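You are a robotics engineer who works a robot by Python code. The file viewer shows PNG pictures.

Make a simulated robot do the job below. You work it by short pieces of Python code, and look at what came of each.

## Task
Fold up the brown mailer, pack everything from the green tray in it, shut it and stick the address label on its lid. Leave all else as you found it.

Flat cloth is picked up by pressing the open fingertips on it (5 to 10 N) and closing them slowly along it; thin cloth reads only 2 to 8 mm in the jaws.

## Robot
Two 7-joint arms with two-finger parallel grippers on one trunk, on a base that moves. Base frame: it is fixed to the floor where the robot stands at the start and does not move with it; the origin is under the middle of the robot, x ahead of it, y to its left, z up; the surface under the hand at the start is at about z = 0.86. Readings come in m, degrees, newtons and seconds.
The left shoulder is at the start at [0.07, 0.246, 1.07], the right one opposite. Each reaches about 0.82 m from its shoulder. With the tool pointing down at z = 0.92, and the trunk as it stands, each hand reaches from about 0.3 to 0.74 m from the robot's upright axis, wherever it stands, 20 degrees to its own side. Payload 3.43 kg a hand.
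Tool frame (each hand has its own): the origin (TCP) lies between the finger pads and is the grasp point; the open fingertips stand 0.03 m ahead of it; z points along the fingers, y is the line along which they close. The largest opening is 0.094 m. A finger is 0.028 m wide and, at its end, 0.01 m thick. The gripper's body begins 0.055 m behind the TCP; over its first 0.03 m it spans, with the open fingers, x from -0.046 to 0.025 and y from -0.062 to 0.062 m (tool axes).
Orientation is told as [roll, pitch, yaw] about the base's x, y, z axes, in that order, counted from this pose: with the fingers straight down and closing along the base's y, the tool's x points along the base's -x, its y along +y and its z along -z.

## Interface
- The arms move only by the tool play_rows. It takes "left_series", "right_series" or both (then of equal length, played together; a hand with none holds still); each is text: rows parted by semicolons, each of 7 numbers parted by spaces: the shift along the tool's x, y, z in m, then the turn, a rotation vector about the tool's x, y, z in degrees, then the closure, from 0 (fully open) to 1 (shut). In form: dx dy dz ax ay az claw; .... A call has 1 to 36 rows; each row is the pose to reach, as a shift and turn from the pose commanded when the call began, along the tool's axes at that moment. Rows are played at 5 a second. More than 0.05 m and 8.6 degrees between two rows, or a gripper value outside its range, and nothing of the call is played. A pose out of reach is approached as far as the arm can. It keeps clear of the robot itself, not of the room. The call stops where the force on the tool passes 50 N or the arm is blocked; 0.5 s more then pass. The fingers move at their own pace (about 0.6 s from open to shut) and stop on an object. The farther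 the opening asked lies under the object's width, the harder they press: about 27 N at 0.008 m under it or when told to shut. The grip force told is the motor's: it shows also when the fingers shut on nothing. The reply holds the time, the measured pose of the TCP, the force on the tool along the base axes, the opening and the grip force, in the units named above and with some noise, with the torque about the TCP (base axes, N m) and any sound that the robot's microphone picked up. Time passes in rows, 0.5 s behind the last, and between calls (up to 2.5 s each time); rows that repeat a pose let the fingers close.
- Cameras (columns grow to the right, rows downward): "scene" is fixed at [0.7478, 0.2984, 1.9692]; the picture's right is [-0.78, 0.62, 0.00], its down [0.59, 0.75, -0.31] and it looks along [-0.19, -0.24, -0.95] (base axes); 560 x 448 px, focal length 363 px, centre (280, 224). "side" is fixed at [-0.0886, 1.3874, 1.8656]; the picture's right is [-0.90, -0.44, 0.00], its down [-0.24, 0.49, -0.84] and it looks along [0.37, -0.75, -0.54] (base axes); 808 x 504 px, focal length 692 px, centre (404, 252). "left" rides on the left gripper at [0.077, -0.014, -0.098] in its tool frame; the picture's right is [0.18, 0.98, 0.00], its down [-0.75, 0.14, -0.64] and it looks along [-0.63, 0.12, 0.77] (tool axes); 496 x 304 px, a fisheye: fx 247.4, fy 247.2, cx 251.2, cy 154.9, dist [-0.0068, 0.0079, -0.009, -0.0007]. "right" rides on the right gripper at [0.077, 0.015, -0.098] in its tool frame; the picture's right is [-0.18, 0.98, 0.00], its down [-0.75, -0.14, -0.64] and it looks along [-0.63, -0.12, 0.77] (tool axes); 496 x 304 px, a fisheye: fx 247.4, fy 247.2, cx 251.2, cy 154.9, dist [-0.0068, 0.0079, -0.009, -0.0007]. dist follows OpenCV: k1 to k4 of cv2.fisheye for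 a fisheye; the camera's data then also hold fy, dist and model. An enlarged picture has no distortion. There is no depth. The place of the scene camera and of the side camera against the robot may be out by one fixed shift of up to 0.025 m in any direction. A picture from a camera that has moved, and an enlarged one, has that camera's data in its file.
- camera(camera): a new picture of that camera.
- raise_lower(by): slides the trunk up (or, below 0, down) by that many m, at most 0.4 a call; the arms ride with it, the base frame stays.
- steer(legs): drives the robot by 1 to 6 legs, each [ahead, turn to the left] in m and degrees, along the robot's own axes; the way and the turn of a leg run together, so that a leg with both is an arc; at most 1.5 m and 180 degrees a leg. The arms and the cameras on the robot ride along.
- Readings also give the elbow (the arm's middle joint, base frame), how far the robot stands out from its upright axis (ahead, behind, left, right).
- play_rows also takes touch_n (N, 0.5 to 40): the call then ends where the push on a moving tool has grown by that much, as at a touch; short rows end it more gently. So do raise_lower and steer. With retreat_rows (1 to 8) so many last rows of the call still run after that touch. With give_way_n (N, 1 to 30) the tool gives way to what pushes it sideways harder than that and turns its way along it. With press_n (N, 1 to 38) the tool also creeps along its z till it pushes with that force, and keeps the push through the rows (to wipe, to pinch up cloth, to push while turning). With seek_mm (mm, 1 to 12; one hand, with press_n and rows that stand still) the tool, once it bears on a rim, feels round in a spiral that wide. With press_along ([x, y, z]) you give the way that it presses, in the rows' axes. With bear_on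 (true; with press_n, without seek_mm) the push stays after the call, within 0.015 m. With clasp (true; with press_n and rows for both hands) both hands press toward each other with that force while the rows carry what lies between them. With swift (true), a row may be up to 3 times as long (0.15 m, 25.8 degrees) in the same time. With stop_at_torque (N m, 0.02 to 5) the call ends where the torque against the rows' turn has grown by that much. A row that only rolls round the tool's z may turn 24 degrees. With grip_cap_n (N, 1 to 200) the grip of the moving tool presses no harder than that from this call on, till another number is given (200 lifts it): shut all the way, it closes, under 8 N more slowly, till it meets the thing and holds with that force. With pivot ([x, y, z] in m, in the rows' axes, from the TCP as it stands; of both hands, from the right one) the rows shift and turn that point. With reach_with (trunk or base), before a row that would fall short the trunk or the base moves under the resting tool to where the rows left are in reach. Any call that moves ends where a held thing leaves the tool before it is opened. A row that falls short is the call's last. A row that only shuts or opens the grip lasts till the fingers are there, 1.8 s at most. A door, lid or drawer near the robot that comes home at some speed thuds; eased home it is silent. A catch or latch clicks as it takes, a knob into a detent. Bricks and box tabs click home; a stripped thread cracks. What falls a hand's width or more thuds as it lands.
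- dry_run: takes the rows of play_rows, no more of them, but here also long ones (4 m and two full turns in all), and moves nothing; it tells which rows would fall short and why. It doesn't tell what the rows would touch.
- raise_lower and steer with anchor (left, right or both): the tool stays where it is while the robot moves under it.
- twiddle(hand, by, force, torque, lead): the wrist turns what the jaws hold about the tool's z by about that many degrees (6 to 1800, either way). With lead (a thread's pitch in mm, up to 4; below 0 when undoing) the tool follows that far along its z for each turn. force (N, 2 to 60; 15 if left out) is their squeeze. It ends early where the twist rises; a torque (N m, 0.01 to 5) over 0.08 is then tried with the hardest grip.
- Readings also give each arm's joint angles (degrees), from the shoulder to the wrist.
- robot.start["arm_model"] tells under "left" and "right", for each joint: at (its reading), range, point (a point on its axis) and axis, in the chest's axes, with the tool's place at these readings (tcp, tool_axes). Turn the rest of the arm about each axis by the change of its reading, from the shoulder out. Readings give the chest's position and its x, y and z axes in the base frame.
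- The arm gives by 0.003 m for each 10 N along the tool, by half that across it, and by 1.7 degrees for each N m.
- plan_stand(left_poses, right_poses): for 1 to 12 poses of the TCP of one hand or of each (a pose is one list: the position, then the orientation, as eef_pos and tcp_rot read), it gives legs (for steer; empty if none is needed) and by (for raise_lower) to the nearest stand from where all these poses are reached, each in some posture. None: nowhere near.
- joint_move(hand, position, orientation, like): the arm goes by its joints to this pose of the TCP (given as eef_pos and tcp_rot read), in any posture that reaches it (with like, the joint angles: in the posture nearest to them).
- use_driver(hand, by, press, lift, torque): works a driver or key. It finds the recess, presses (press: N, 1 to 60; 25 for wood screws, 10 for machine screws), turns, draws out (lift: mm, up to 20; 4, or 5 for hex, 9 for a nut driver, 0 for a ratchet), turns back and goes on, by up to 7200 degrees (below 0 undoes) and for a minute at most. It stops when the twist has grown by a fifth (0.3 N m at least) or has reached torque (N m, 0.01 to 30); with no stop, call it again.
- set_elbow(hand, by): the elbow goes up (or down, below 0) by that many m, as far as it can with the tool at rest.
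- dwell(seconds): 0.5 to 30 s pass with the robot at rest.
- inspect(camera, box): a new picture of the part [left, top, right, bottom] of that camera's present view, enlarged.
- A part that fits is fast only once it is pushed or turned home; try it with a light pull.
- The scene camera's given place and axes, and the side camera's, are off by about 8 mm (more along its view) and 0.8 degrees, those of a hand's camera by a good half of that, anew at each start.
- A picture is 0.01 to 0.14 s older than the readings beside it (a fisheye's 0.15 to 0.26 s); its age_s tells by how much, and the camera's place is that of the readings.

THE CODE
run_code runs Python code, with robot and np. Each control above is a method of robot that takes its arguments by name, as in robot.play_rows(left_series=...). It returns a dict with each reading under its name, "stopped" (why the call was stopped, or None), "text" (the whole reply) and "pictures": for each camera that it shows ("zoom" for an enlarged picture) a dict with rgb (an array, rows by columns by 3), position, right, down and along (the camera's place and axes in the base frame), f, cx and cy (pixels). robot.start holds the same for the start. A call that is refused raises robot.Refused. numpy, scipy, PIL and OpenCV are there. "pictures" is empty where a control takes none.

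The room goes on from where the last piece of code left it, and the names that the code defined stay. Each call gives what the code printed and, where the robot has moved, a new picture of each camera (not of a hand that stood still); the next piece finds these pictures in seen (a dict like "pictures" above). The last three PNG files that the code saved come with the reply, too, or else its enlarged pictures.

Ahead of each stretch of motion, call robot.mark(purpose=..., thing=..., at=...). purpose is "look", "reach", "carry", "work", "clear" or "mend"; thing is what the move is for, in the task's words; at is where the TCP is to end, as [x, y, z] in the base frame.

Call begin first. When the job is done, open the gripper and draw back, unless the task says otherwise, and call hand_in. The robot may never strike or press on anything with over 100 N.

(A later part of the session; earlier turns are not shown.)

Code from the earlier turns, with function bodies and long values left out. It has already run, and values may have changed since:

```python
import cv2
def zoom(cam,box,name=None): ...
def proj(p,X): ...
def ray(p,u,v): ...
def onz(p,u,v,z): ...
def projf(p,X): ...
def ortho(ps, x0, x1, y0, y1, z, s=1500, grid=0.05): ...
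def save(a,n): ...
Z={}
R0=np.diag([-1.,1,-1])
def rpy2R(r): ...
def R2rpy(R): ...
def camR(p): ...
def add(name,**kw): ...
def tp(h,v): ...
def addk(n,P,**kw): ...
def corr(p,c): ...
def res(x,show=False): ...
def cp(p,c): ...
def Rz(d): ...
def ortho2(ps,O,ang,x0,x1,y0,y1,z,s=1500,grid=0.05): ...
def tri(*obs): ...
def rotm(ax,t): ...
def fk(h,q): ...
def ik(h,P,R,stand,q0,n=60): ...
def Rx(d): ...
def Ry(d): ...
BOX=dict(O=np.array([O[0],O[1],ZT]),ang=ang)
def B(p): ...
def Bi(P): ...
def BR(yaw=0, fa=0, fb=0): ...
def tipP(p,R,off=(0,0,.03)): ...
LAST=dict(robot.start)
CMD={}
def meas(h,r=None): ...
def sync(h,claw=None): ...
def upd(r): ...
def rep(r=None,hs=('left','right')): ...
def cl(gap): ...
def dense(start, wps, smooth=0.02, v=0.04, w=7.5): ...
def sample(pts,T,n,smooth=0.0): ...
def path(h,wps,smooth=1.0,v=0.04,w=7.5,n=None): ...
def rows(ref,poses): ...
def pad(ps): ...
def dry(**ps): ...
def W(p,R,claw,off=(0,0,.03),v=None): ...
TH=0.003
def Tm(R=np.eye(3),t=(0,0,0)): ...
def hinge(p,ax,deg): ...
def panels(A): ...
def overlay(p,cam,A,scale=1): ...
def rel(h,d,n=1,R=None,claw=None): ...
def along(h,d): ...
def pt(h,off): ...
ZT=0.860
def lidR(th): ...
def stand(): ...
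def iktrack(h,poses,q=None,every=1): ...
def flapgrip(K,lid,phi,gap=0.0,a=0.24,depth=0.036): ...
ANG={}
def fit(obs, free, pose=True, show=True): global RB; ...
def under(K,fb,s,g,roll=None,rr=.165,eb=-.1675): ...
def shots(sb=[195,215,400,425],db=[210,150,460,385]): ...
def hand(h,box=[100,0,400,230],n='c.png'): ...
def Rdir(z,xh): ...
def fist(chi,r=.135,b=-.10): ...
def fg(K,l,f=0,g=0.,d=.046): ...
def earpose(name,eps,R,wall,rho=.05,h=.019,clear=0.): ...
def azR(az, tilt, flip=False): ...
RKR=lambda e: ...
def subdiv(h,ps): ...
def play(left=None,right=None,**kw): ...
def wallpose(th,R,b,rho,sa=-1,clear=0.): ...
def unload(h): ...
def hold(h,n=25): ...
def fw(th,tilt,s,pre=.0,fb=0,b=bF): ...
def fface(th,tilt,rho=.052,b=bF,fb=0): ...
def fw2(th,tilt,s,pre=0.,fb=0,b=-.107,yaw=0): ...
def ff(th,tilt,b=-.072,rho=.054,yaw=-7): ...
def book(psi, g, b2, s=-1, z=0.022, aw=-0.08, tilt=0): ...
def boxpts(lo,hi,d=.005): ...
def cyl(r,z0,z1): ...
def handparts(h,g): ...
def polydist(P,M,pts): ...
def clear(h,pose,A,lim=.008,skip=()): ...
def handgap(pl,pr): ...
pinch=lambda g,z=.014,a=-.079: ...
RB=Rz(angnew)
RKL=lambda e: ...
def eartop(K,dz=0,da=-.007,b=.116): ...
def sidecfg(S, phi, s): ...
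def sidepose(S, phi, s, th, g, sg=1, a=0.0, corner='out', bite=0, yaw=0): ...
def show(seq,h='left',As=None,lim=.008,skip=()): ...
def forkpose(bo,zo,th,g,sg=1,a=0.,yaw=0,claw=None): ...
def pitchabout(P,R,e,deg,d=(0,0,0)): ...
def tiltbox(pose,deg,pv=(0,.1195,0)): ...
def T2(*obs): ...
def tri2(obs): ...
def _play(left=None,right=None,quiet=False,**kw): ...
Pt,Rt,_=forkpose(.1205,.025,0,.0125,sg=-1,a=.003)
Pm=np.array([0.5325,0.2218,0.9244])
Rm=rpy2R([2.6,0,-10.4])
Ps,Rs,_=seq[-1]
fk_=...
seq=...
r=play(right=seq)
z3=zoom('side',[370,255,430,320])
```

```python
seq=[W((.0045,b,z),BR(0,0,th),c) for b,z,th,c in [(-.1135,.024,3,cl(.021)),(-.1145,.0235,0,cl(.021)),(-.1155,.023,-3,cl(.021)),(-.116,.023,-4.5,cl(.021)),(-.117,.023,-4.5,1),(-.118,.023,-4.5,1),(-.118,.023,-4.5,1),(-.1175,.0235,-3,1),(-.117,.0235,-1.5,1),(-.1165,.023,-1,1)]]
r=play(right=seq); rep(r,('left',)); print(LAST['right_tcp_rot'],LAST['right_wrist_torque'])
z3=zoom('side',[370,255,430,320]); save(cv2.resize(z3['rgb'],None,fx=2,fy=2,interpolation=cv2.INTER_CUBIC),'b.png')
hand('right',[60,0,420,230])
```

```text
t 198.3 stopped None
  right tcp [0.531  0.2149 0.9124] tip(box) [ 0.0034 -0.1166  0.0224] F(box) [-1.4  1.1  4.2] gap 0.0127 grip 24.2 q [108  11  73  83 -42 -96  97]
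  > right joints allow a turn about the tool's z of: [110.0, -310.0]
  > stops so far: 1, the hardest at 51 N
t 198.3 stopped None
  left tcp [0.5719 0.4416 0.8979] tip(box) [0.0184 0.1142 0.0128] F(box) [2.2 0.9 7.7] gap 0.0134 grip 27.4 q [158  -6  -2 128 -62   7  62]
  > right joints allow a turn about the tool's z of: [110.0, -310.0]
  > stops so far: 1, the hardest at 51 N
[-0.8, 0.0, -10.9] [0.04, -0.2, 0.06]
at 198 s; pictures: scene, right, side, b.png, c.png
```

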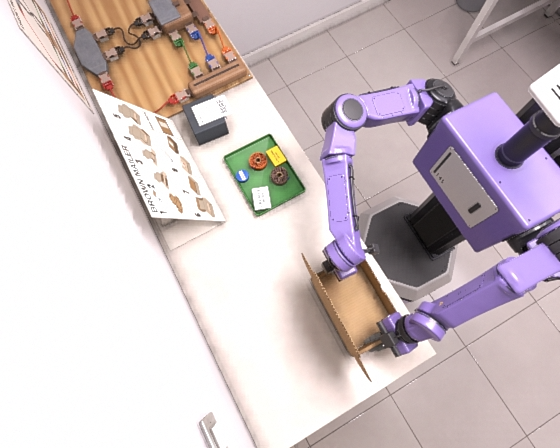

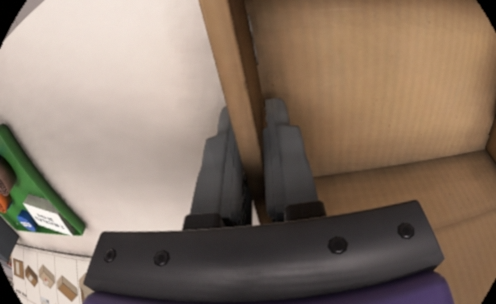

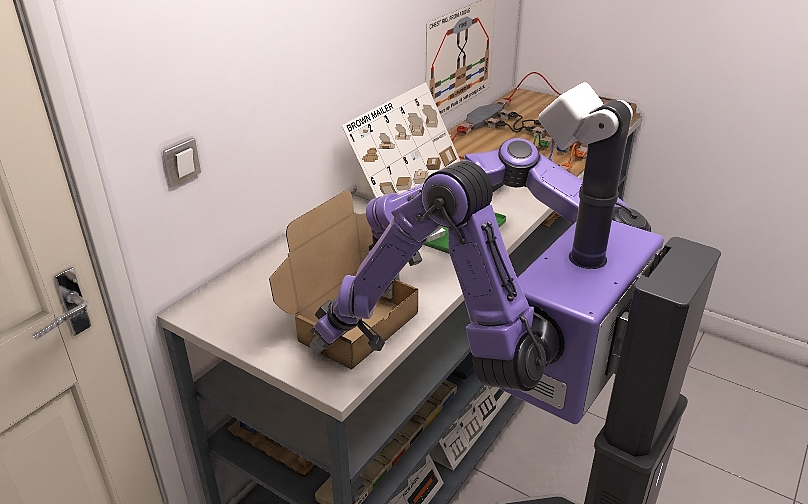

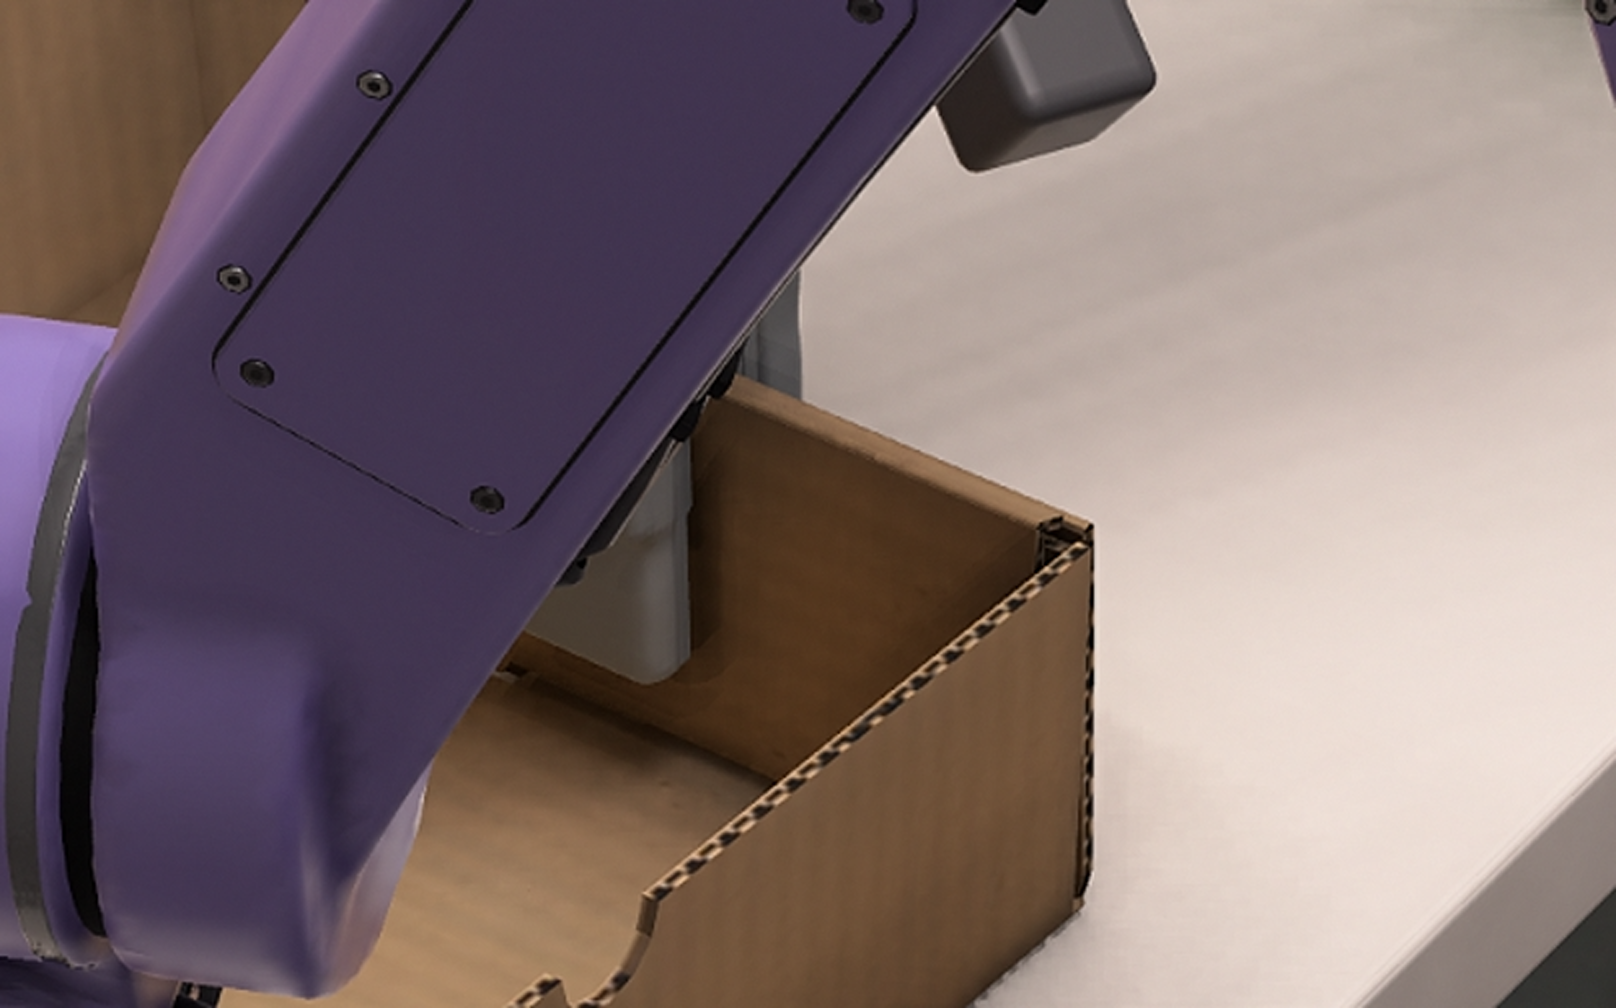

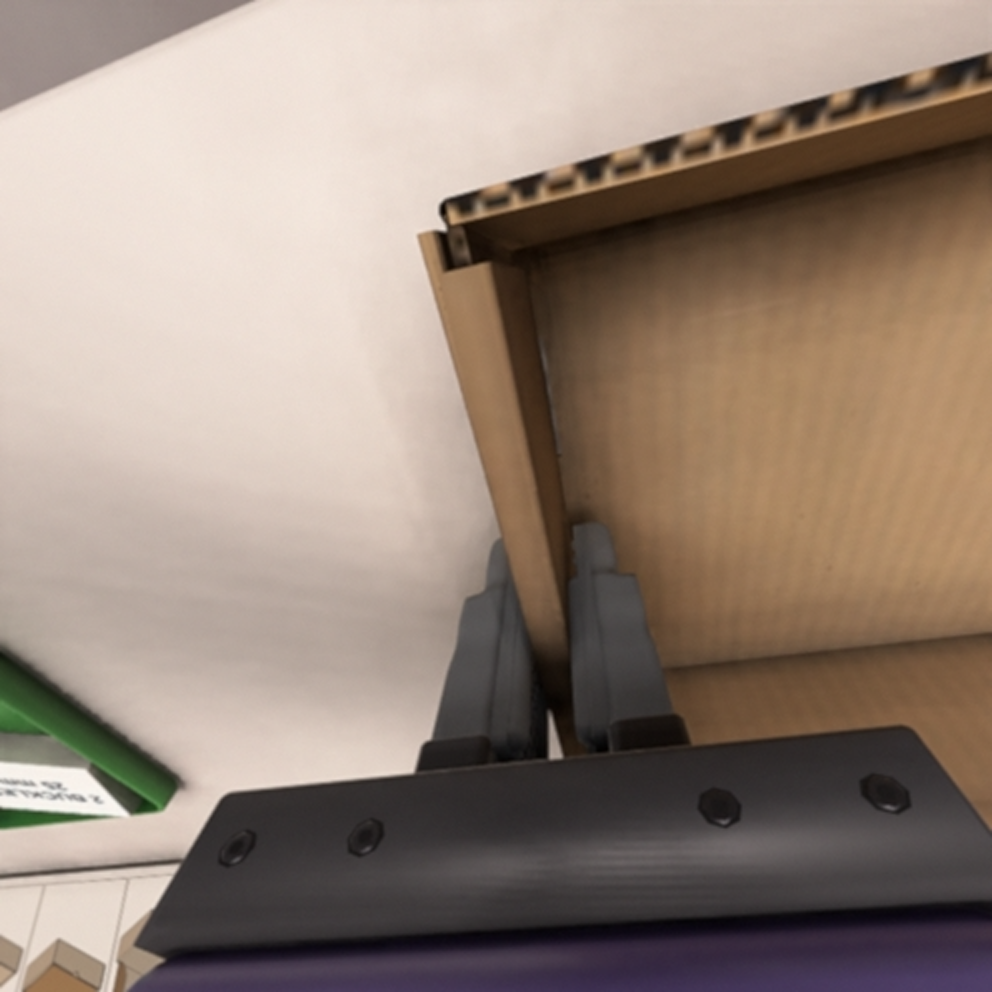

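```python
bR=-.1162
seq=path('right',[W((.008,bR,.0225),BR(0,17),1),W((.016,bR,.019),BR(0,35),1)],smooth=.5,w=6.5)
robot.mark(purpose='work',thing='top of the right side wall',at=(seq[-1][0]-[0,0,.005]).tolist())
r=play(right=seq,grip_cap_n=6,touch_n=30); P,R=meas('right'); print(Bi(P+R@[.025,0,-.055]))
if not r['stopped']:
    P,R,c=CMD['right']; e=P+R@[.024,0,-.056]
    seq=[pitchabout(P,R,e,d,(-.002*d/3,0,-.002)) for d in (1.5,3)]; seq+=[seq[-1]]*6
    r=play(right=seq,press_n=36,press_along=along('right',(0,0,-1)),grip_cap_n=8); rep(r,('left',)); print(r['right_wrist_torque'])
    P,R=meas('right'); print(Bi(P+R@[.025,0,-.055]))
z1=zoom('right',[185,135,305,225]); save(cv2.resize(z1['rgb'],None,fx=2,fy=2,interpolation=cv2.INTER_CUBIC),'c.png')
```

```text
t 200.0 stopped None
  right tcp [0.5265 0.2147 0.9053] tip(box) [ 0.0161 -0.1173  0.0207] F(box) [4.9 2.3 5.6] gap 0.0142 grip 5.3 q [117  14  64 109 -85 -80 124]
  > right joints allow a turn about the tool's z of: [50.0, -290.0]
  > heard: click, click
  > stops so far: 1, the hardest at 51 N
[-0.0529 -0.1169  0.0762]
t 201.8 stopped None
  right tcp [0.5248 0.217  0.9002] tip(box) [ 0.0145 -0.1155  0.0159] F(box) [ 4.8 -1.9 35.3] gap 0.0137 grip 6.8 q [116  13  63 109 -87 -79 126]
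  > right joints allow a turn about the tool's z of: [40.0, -300.0]
  > stops so far: 1, the hardest at 51 N
t 201.8 stopped None
  left tcp [0.5704 0.4417 0.8979] tip(box) [0.0169 0.1139 0.0128] F(box) [-0.7 -1.1  5.8] gap 0.0134 grip 27.2 q [158  -6  -2 128 -63   8  62]
  > right joints allow a turn about the tool's z of: [40.0, -300.0]
  > stops so far: 1, the hardest at 51 N
[0.18, 1.58, -0.31]
[-0.0556 -0.1146  0.0701]
at 202 s; pictures: scene, right, side, c.png
```

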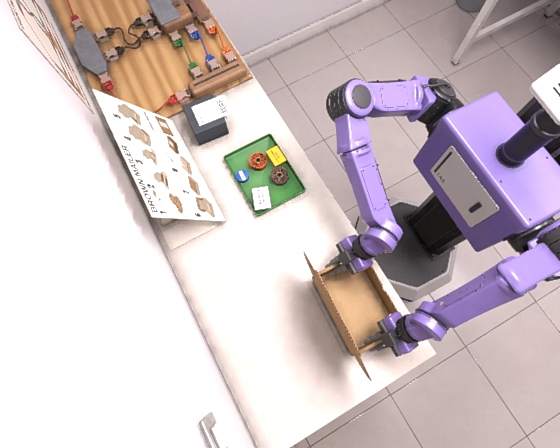

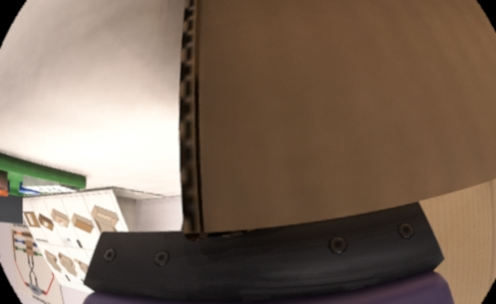

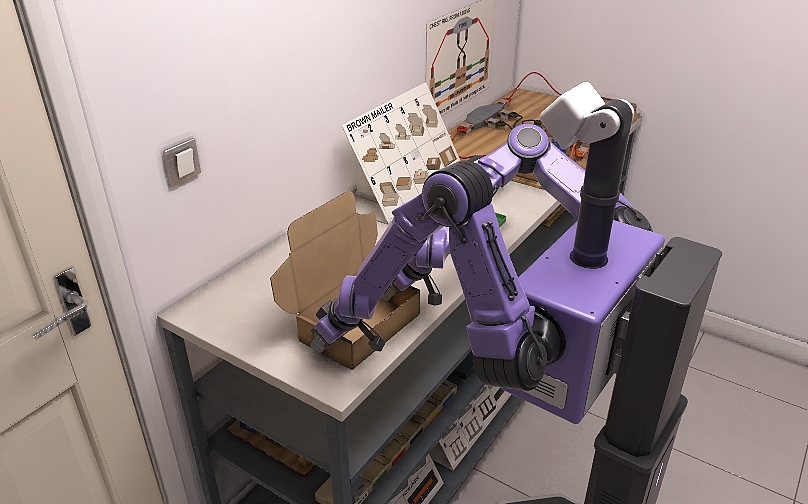

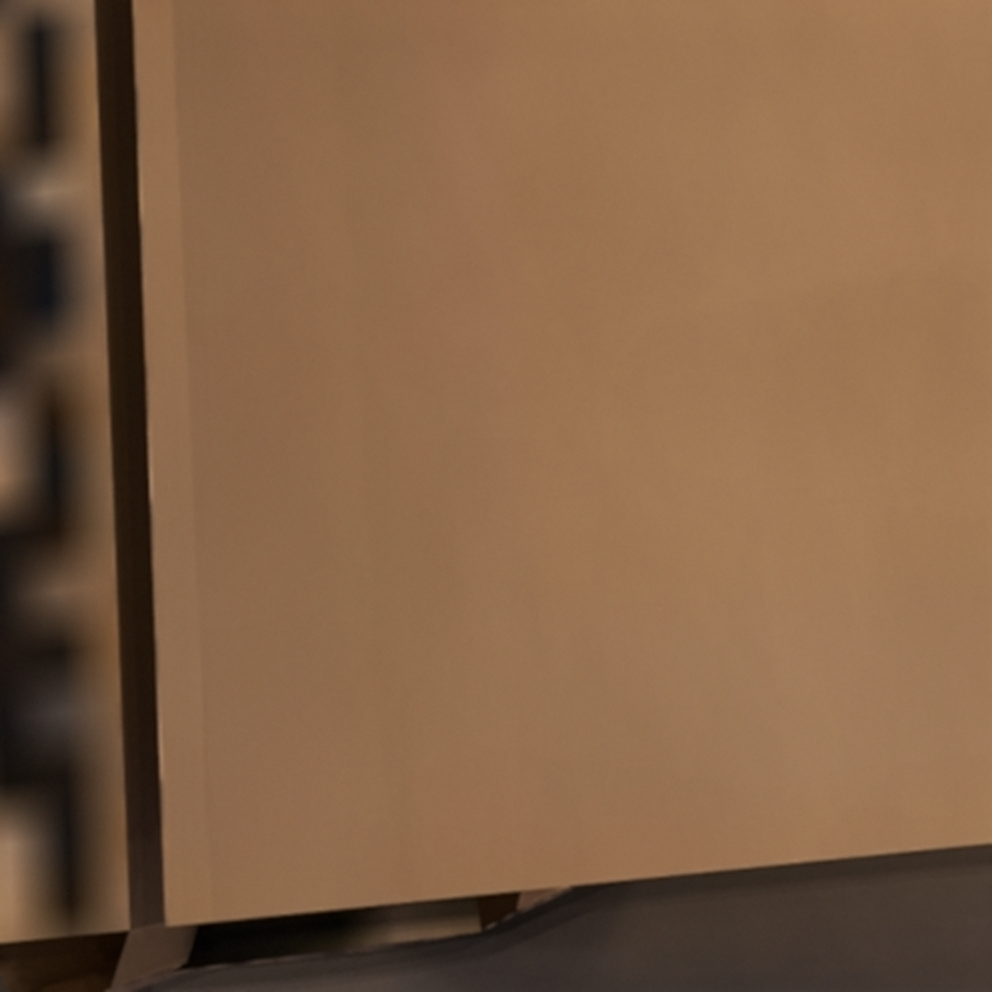

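```python
Z['t1']=zoom('scene',[215,128,315,222]); save(cv2.resize(Z['t1']['rgb'],None,fx=2,fy=2,interpolation=cv2.INTER_CUBIC),'a.png')
Z['t2']=zoom('scene',[170,80,250,150]); save(cv2.resize(Z['t2']['rgb'],None,fx=2,fy=2,interpolation=cv2.INTER_CUBIC),'b.png')
Z['t3']=zoom('side',[440,140,540,200]); save(cv2.resize(Z['t3']['rgb'],None,fx=1.5,fy=1.5,interpolation=cv2.INTER_CUBIC),'c.png')
print(robot.start['arm_model']['right'])
```

```text
{'at': [166.88, 36.18, 41.31, 113.58, -5.24, -99.65, 77.44], 'range': [[-66.0, 170.0], [-23.0, 147.0], [-147.0, 147.0], [2.0, 144.0], [-164.0, 164.0], [-164.0, 164.0], [-172.0, 172.0]], 'point': [[0.0699, -0.1771, 0.0001], [0.0699, -0.2463, 0.0001], [0.0858, -0.2975, 0.0684], [0.1472, -0.4014, 0.2339], [0.2345, -0.3336, 0.2446], [0.3888, -0.1688, 0.2167], [0.3888, -0.1687, 0.1617]], 'axis': [[0.0, -1.0, 0.0], [0.9739, 0.0, -0.2268], [0.1831, -0.5903, 0.7861], [-0.5424, 0.6063, 0.5816], [0.6782, 0.7245, -0.1228], [0.8461, -0.1864, -0.4994], [0.0012, 0.0012, -1.0]], 'slides': [False, False, False, False, False, False, False], 'tcp': [0.389, -0.1686, 0.0267], 'tool_axes': [[-1.0, -0.0015, -0.0012], [-0.0015, 1.0, 0.0012], [0.0012, 0.0012, -1.0]]}
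at 202 s; pictures: a.png, b.png, c.png
```

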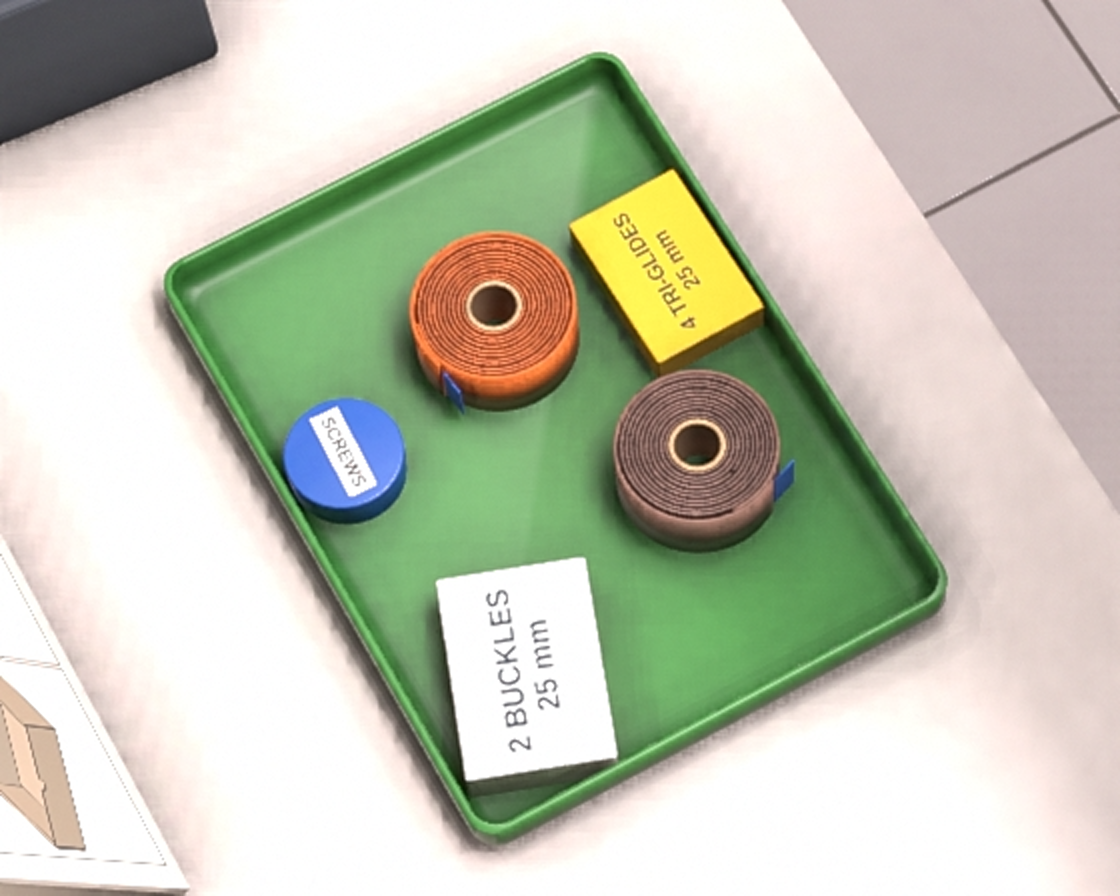

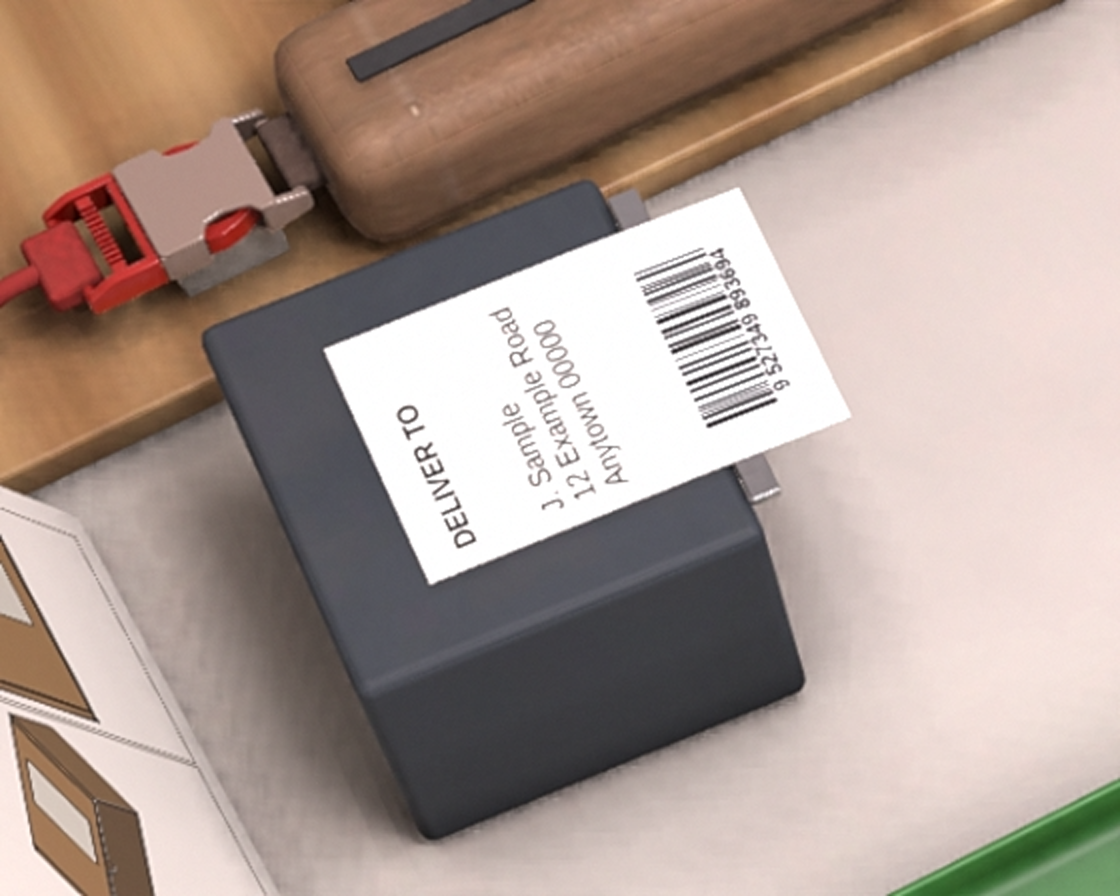

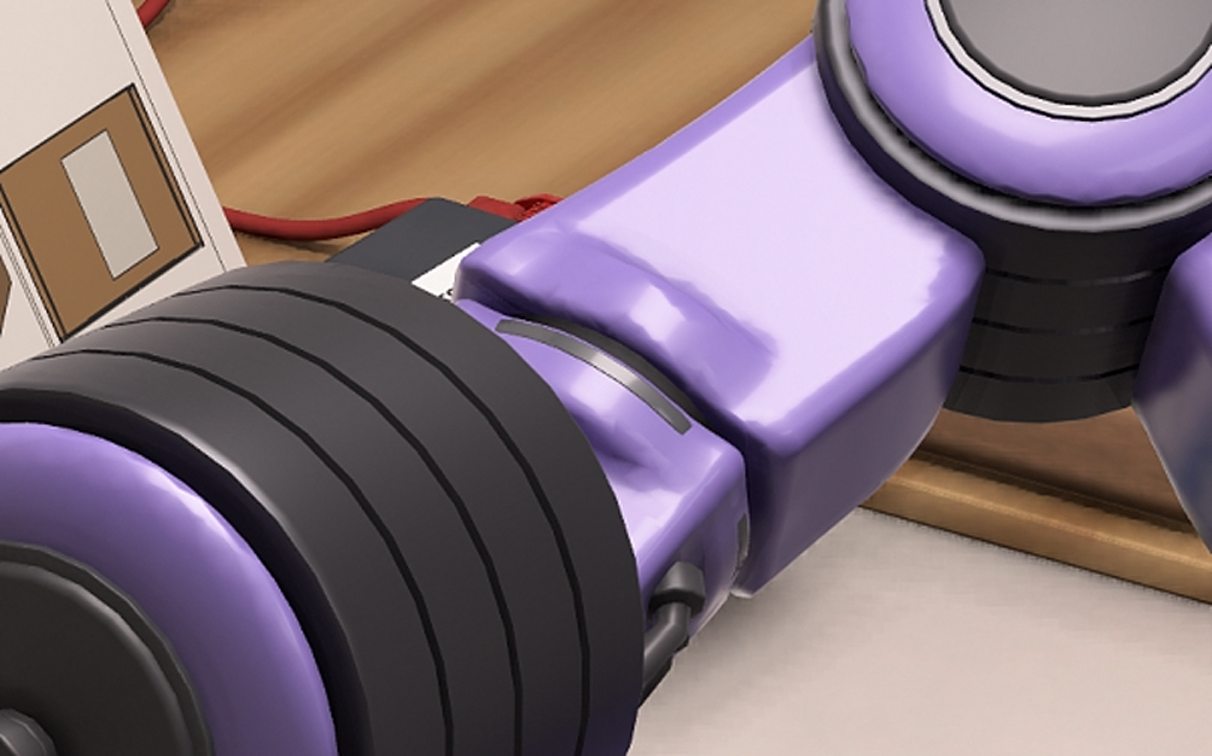

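```python
print(TH)
q2=cp(Z['t2'],'scene')
for top,bot in [((370,690),(428,836)),((757,533),(803,688))]:
    Xb=onz(q2,bot[0]/2,bot[1]/2,ZT); d=ray(q2,top[0]/2,top[1]/2); t=np.linalg.lstsq(d[:2,None],(Xb-q2['position'])[:2],rcond=None)[0][0]; print(Xb,q2['position']+t*d)
for z in (.94,.95): print([onz(q2,u/2,v/2,z).round(4) for u,v in [(325,349),(429,584),(851,415),(738,187),(770,470),(630,195)]])
q1=cp(Z['t1'],'scene')
print('white',[onz(q1,u/2,v/2,.879).round(4) for u,v in [(437,580),(584,557),(617,759),(467,780)]])
print('yellow',[onz(q1,u/2,v/2,.8757).round(4) for u,v in [(570,224),(674,169),(763,308),(659,364)]])
print('brown',onz(q1,697/2,443/2,.8868),'orange',onz(q1,494/2,305/2,.8865),'tin',onz(q1,344/2,452/2,.8773))
print('far rim in',[onz(q1,u/2,v/2,.878).round(4) for u,v in [(182,285),(345,580),(470,795)]],'near',[onz(q1,u/2,v/2,.878).round(4) for u,v in [(612,72),(930,575)]])
```

```text
0.003
[ 0.6144 -0.3837  0.86  ] [ 0.6125 -0.3833  0.9303]
[ 0.5107 -0.3586  0.86  ] [ 0.511  -0.3587  0.9326]
[array([ 0.5684, -0.4664,  0.94  ]), array([ 0.5856, -0.3928,  0.94  ]), array([ 0.4746, -0.3673,  0.94  ]), array([ 0.4581, -0.4409,  0.94  ]), array([ 0.4998, -0.3669,  0.94  ]), array([ 0.4813, -0.4562,  0.94  ])]
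[array([ 0.5703, -0.4589,  0.95  ]), array([ 0.5874, -0.386 ,  0.95  ]), array([ 0.4774, -0.3608,  0.95  ]), array([ 0.4611, -0.4336,  0.95  ]), array([ 0.5024, -0.3603,  0.95  ]), array([ 0.484 , -0.4487,  0.95  ])]
white [array([ 0.5721, -0.1381,  0.879 ]), array([ 0.5284, -0.1145,  0.879 ]), array([ 0.5631, -0.0505,  0.879 ]), array([ 0.6062, -0.0749,  0.879 ])]
yellow [array([ 0.4564, -0.2186,  0.8757]), array([ 0.4151, -0.2133,  0.8757]), array([ 0.4237, -0.1518,  0.8757]), array([ 0.4646, -0.157 ,  0.8757])]
brown [ 0.4754 -0.1213  0.8868] orange [ 0.4983 -0.2048  0.8865] tin [ 0.5689 -0.1961  0.8773]
far rim in [array([ 0.5762, -0.2814,  0.878 ]), array([ 0.5962, -0.1575,  0.878 ]), array([ 0.6084, -0.0704,  0.878 ])] near [array([ 0.4097, -0.2561,  0.878 ]), array([ 0.4413, -0.0386,  0.878 ])]
at 202 s; pictures: none, as the robot has not moved
```

```python
def lidA(gam,th=0,T=0,K=None,thR=None):
    K=ANG['K'] if K is None else K
    return dict(ANG,K=K,lid=180-gam-K,dL=th,dR=th if thR is None else thR,T=T)
def dustpose(A,sg,g,u=.10,d=.035,lean=15,back=0,claw=None):
    M=panels(A)['dL' if sg>0 else 'dR'][0]; l=np.radians(lean)
    z=np.array([-np.cos(l),-sg*np.sin(l),0]); x=np.array([-np.sin(l),sg*np.cos(l),0]); Rl=np.stack([x,np.cross(z,x),z],1)
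    p=np.array([.146+u,sg*(.108+d),TH/2])-z*(.03+back)
    return (B((M@np.r_[p,1])[:3]),RB@M[:3,:3]@Rl,cl(g) if claw is None else claw)
def tuckside(A,sg,g,s=.033,bite=.02,back=0,cam=1,skew=0,claw=None):
    M=panels(A)['T'][0]; k=np.radians(skew)
    z=np.array([-np.sin(k),-sg*np.cos(k),0]); x=cam*np.array([np.cos(k),-sg*np.sin(k),0]); Rl=np.stack([x,np.cross(z,x),z],1)
    p=np.array([.296+s,sg*(.103-bite),TH/2])-z*(.03+back)
    return (B((M@np.r_[p,1])[:3]),RB@M[:3,:3]@Rl,cl(g) if claw is None else claw)
ANG.update(SR=90,PR=90,IR=90,eKR=90,eFR=90)
O_old=BOX['O'].copy(); BOX['O']=O_old+RB@[.03,-.12,0]
As=[lidA(95,0),lidA(95,30),lidA(94,60),lidA(92,97),lidA(75,97),lidA(60,95),lidA(48,93)]
for h,sg,q0 in (('left',1,[146,32,23,97,-16,-72,43]),('right',-1,[100,13,93,81,-40,-120,20])):
    ps=[dustpose(A,sg,.007) for A in As]; show(ps,h,As,skip=('dL','dR')); iktrack(h,ps,q=np.array(q0,float))
print([round(handgap(dustpose(A,1,.007),dustpose(A,-1,.007)),3) for A in As])
As2=[lidA(48,90,T) for T in (0,30,60,95)]
for h,sg,q0 in (('left',1,[120,64,27,67,20,-98,3]),('right',-1,[84,65,93,103,-35,-74,49])):
  for cam in (1,-1):
    print(h,cam); ps=[tuckside(A,sg,.007,cam=cam) for A in As2]; show(ps,h,As2,skip=('T',)); iktrack(h,ps,q=np.array(q0,float))
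BOX['O']=O_old.copy()
```

```text
0 [0.0876 0.143  0.1701] z [-0.08 -0.26 -0.96] g0.007 
1 [0.0702 0.1383 0.1716] z [ 0.04 -0.22 -0.97] g0.007 
2 [0.0556 0.1255 0.1723] z [ 0.16 -0.13 -0.98] g0.007 
3 [0.0477 0.1037 0.1716] z [ 0.22  0.03 -0.97] g0.007 body/T 7
4 [0.0195 0.1037 0.1581] z [ 0.5   0.03 -0.87] g0.007 body/T 7
5 [-0.0013  0.1049  0.1396] z [ 0.71  0.02 -0.71] g0.007 body/T 8
6 [-0.014   0.1062  0.1214] z [ 0.84  0.01 -0.54] g0.007 
0 [ 120   19   58   48   -2 -114  -29] err 0.0001 elbow [-0.21  0.3   0.34] wrist [0.11 0.2  0.38]
1 [131  24  50  67  -9 -95  -3] err 0.0001 elbow [-0.24  0.33  0.38] wrist [0.06 0.19 0.39]
2 [141  21  41  79 -13 -83  26] err 0.0000 elbow [-0.27  0.32  0.42] wrist [0.02 0.15 0.39]
3 [149   7  31  82  -9 -76  62] err 0.0001 elbow [-0.29  0.25  0.45] wrist [-0.    0.1   0.39]
4 [164   6  27 107 -29 -45  68] err 0.0000 elbow [-0.36  0.25  0.48] wrist [-0.09  0.1   0.35]
5 [170   5  27 125 -74 -30 105] err 0.0001 elbow [-0.39  0.24  0.49] wrist [-0.16  0.1   0.3 ]
6 [ 168    5   28  135 -113  -41  150] err 0.0000 elbow [-0.38  0.24  0.49] wrist [-0.2   0.1   0.24]
0 [ 0.0876 -0.143   0.1701] z [-0.08  0.26 -0.96] g0.007 
1 [ 0.0702 -0.1383  0.1716] z [ 0.04  0.22 -0.97] g0.007 
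2 [ 0.0556 -0.1255  0.1723] z [ 0.16  0.13 -0.98] g0.007 
3 [ 0.0477 -0.1037  0.1716] z [ 0.22 -0.03 -0.97] g0.007 body/T 7
4 [ 0.0195 -0.1037  0.1581] z [ 0.5  -0.03 -0.87] g0.007 body/T 7
5 [-0.0013 -0.1049  0.1396] z [ 0.71 -0.02 -0.71] g0.007 body/T 8
6 [-0.014  -0.1062  0.1214] z [ 0.84 -0.01 -0.54] g0.007 
0 [ 101   20  103   48  -28 -133   -6] err 0.0001 elbow [-0.18 -0.33  0.27] wrist [ 0.11 -0.2   0.38]
1 [ 104   29   96   67  -35 -119   23] err 0.0000 elbow [-0.2  -0.37  0.28] wrist [ 0.06 -0.19  0.39]
2 [ 111   31   89   78  -40 -111   55] err 0.0000 elbow [-0.21 -0.38  0.31] wrist [ 0.02 -0.15  0.39]
3 [ 120   24   77   80  -41 -108   95] err 0.0000 elbow [-0.22 -0.35  0.34] wrist [-0.   -0.1   0.39]
4 [123  34  76 105 -63 -95 107] err 0.0000 elbow [-0.24 -0.4   0.35] wrist [-0.09 -0.1   0.35]
5 [124  39  72 123 -85 -90 120] err 0.0001 elbow [-0.25 -0.42  0.34] wrist [-0.16 -0.1   0.3 ]
6 [ 122   39   67  133 -103  -93  133] err 0.0000 elbow [-0.25 -0.42  0.33] wrist [-0.2  -0.1   0.24]
[np.float64(0.237), np.float64(0.213), np.float64(0.145), np.float64(0.075), np.float64(0.075), np.float64(0.081), np.float64(0.087)]
left 1
0 [-0.0436  0.083   0.2065] z [-0. -1.  0.] g0.007 
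1 [-0.0529  0.083   0.1921] z [-0. -1.  0.] g0.007 
2 [-0.0538  0.083   0.1751] z [-0. -1.  0.] g0.007 fin+/dL 7
3 [-0.044   0.083   0.1578] z [-0. -1.  0.] g0.007 tip+/dL 0, fin+/dL 0
0 [132  56  37 106  50 -67  42] err 0.0001 elbow [-0.32  0.46  0.31] wrist [-0.04  0.3   0.21]
1 [128  60  41 108  45 -64  12] err 0.0000 elbow [-0.32  0.47  0.3 ] wrist [-0.05  0.3   0.19]
2 [122  62  46 108  41 -63 -18] err 0.0000 elbow [-0.32  0.48  0.28] wrist [-0.05  0.3   0.18]
3 [114  62  52 105  38 -63 -53] err 0.0000 elbow [-0.31  0.48  0.26] wrist [-0.04  0.3   0.16]
left -1
0 [-0.0436  0.083   0.2065] z [-0. -1.  0.] g0.007 
1 [-0.0529  0.083   0.1921] z [-0. -1.  0.] g0.007 
2 [-0.0538  0.083   0.1751] z [-0. -1.  0.] g0.007 fin-/dL 7
3 [-0.044   0.083   0.1578] z [-0. -1.  0.] g0.007 tip-/dL 0, fin-/dL 0
0 [ 115   64   59  106   33  -62 -128] err 0.0001 elbow [-0.32  0.48  0.26] wrist [-0.04  0.3   0.21]
1 [ 110   66   64  108   29  -60 -159] err 0.0000 elbow [-0.33  0.49  0.25] wrist [-0.05  0.3   0.19]
2 [  64   67  114  108    4  -60 -172] err 0.0001 elbow [-0.33  0.49  0.16] wrist [-0.05  0.3   0.18]
3 [  43   49  147  103  -24  -76 -172] err 0.0439 elbow [-0.31  0.44  0.08] wrist [-0.03  0.29  0.19]
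right 1
0 [-0.0436 -0.083   0.2065] z [0. 1. 0.] g0.007 
1 [-0.0529 -0.083   0.1921] z [0. 1. 0.] g0.007 
2 [-0.0538 -0.083   0.1751] z [0. 1. 0.] g0.007 fin-/dR 7
3 [-0.044  -0.083   0.1578] z [0. 1. 0.] g0.007 tip-/dR 0, fin-/dR 0
0 [ 80  64 101 107   8 -55  67] err 0.0000 elbow [-0.31 -0.51  0.19] wrist [-0.04 -0.3   0.21]
1 [ 72  65 107 109   5 -55  37] err 0.0000 elbow [-0.32 -0.51  0.18] wrist [-0.05 -0.3   0.19]
2 [ 65  64 113 109   2 -55   7] err 0.0000 elbow [-0.32 -0.51  0.16] wrist [-0.05 -0.3   0.18]
3 [ 58  61 119 107  -3 -57 -26] err 0.0000 elbow [-0.31 -0.5   0.14] wrist [-0.04 -0.3   0.16]
right -1
0 [-0.0436 -0.083   0.2065] z [0. 1. 0.] g0.007 
1 [-0.0529 -0.083   0.1921] z [0. 1. 0.] g0.007 
2 [-0.0538 -0.083   0.1751] z [0. 1. 0.] g0.007 fin+/dR 7
3 [-0.044  -0.083   0.1578] z [0. 1. 0.] g0.007 tip+/dR 0, fin+/dR 0
0 [ 54  58 132 107 -11 -59 -97] err 0.0000 elbow [-0.31 -0.49  0.13] wrist [-0.04 -0.3   0.21]
1 [  46   57  139  109  -16  -61 -125] err 0.0002 elbow [-0.32 -0.49  0.11] wrist [-0.05 -0.3   0.19]
2 [  38   52  147  109  -21  -64 -152] err 0.0001 elbow [-0.32 -0.48  0.08] wrist [-0.05 -0.3   0.18]
3 [  42   47  147  106  -30  -70 -172] err 0.0378 elbow [-0.3  -0.46  0.07] wrist [-0.04 -0.29  0.19]
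at 202 s; pictures: none, as the robot has not moved
```

```python
def WR(yaw,pitch=0,roll=0): return Rz(yaw)@Ry(-pitch)@Rx(roll)@R0
def WP(p,R,c,v=None):
    x=(np.array(p,float)-R@[0,0,.03],R,c); return x if v is None else x+(v,)
IT=dict(brown=np.array([.4757,-.1209]),orange=np.array([.4985,-.2044]),tin=np.array([.5688,-.196]))
show([CMD['right']],'right',lim=-1)
P,R,c=CMD['right']; g0=(P+RB@[.002,-.001,.017],BRr:=BR(0,36),cl(.032))
Rb=WR(15,12)
wp=[g0+(.018,),W((.005,-.116,.06),BR(0,33),cl(.034),v=.025),W((-.008,-.125,.115),BR(3,27),cl(.045),v=.03),W((-.005,-.30,.125),BR(14,18),cl(.07),v=.048),WP((*(IT['brown']+[-.008,-.002]),.93),Rb,cl(.074),v=.045)]
Rq=path('right',wp,smooth=.6); Rq[0]=g0; show(Rq,'right',skip=('SR','IR','eFR','eKR'))
L1=CMD['left']; mv=RB@np.array([.02,-.11,0])
CMD['left']=L1
Lq=[L1]*5+path('left',[(L1[0]+[0,0,.006],L1[1],1,.01),(L1[0]+mv+[0,0,.006],L1[1],1,.02),(L1[0]+mv+[0,0,.0015],L1[1],1,.005)],smooth=.8)
print(len(Lq),len(Rq)); dry(left=Lq,right=Rq)
robot.mark(purpose='reach',thing='brown webbing roll',at=Rq[-1][0].tolist())
r=play(left=Lq,right=Rq,grip_cap_n=200)
BOX['O']=BOX['O']+mv
shots([220,170,425,380],[220,150,500,400]); hand('right',[60,0,420,230])
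```

```text
0 [ 0.0134 -0.1145  0.0007] z [ 0.62  0.   -0.79] g0.000 
0 [ 0.0146 -0.1155  0.017 ] z [ 0.59 -0.   -0.81] g0.032 tip+/base 6
1 [ 0.0099 -0.1157  0.0381] z [ 0.57 -0.   -0.82] g0.033 
2 [ 0.0046 -0.1168  0.0615] z [ 0.54  0.   -0.84] g0.034 
3 [-0.0015 -0.1205  0.0874] z [ 0.5   0.   -0.87] g0.039 
4 [-0.0066 -0.1316  0.11  ] z [ 0.46  0.   -0.89] g0.045 
5 [-0.0072 -0.1682  0.1174] z [ 0.42  0.   -0.91] g0.051 
6 [-0.0065 -0.2131  0.12  ] z [ 0.38  0.   -0.92] g0.058 
7 [-0.0057 -0.258   0.1225] z [ 0.34  0.   -0.94] g0.064 
8 [-0.0046 -0.3017  0.1216] z [ 0.31  0.01 -0.95] g0.070 
9 [-0.0028 -0.3419  0.1105] z [ 0.28  0.03 -0.96] g0.071 
10 [-0.0007 -0.3812  0.097 ] z [ 0.25  0.05 -0.97] g0.072 
11 [ 0.0012 -0.4205  0.0835] z [ 0.22  0.07 -0.97] g0.073 
12 [ 0.0032 -0.4599  0.07  ] z [ 0.19  0.09 -0.98] g0.074 
13 13
dry n 13 every row is in reach
t 206.5 stopped None
  left tcp [0.5719 0.3293 0.8994] tip(box) [0.0392 0.0038 0.0144] F(box) [-0.1 -0.2 -0.5] gap 0.0134 grip 26.8 q [157 -16  13 120 -50  -3  72]
  right tcp [ 0.4589 -0.1279  0.9605] tip(box) [ 0.0011 -0.4636  0.0712] F(box) [-0.8  0.6 -0.2] gap 0.0738 grip 0.1 q [119  74  69 110 -52 -99  40]
  > left joints allow a turn about the tool's z of: [280.0, -60.0]
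  > right joints allow a turn about the tool's z of: [130.0, -210.0]
  > stops so far: 1, the hardest at 51 N
at 206 s; pictures: scene, right, left, side, a.png, b.png, c.png
```

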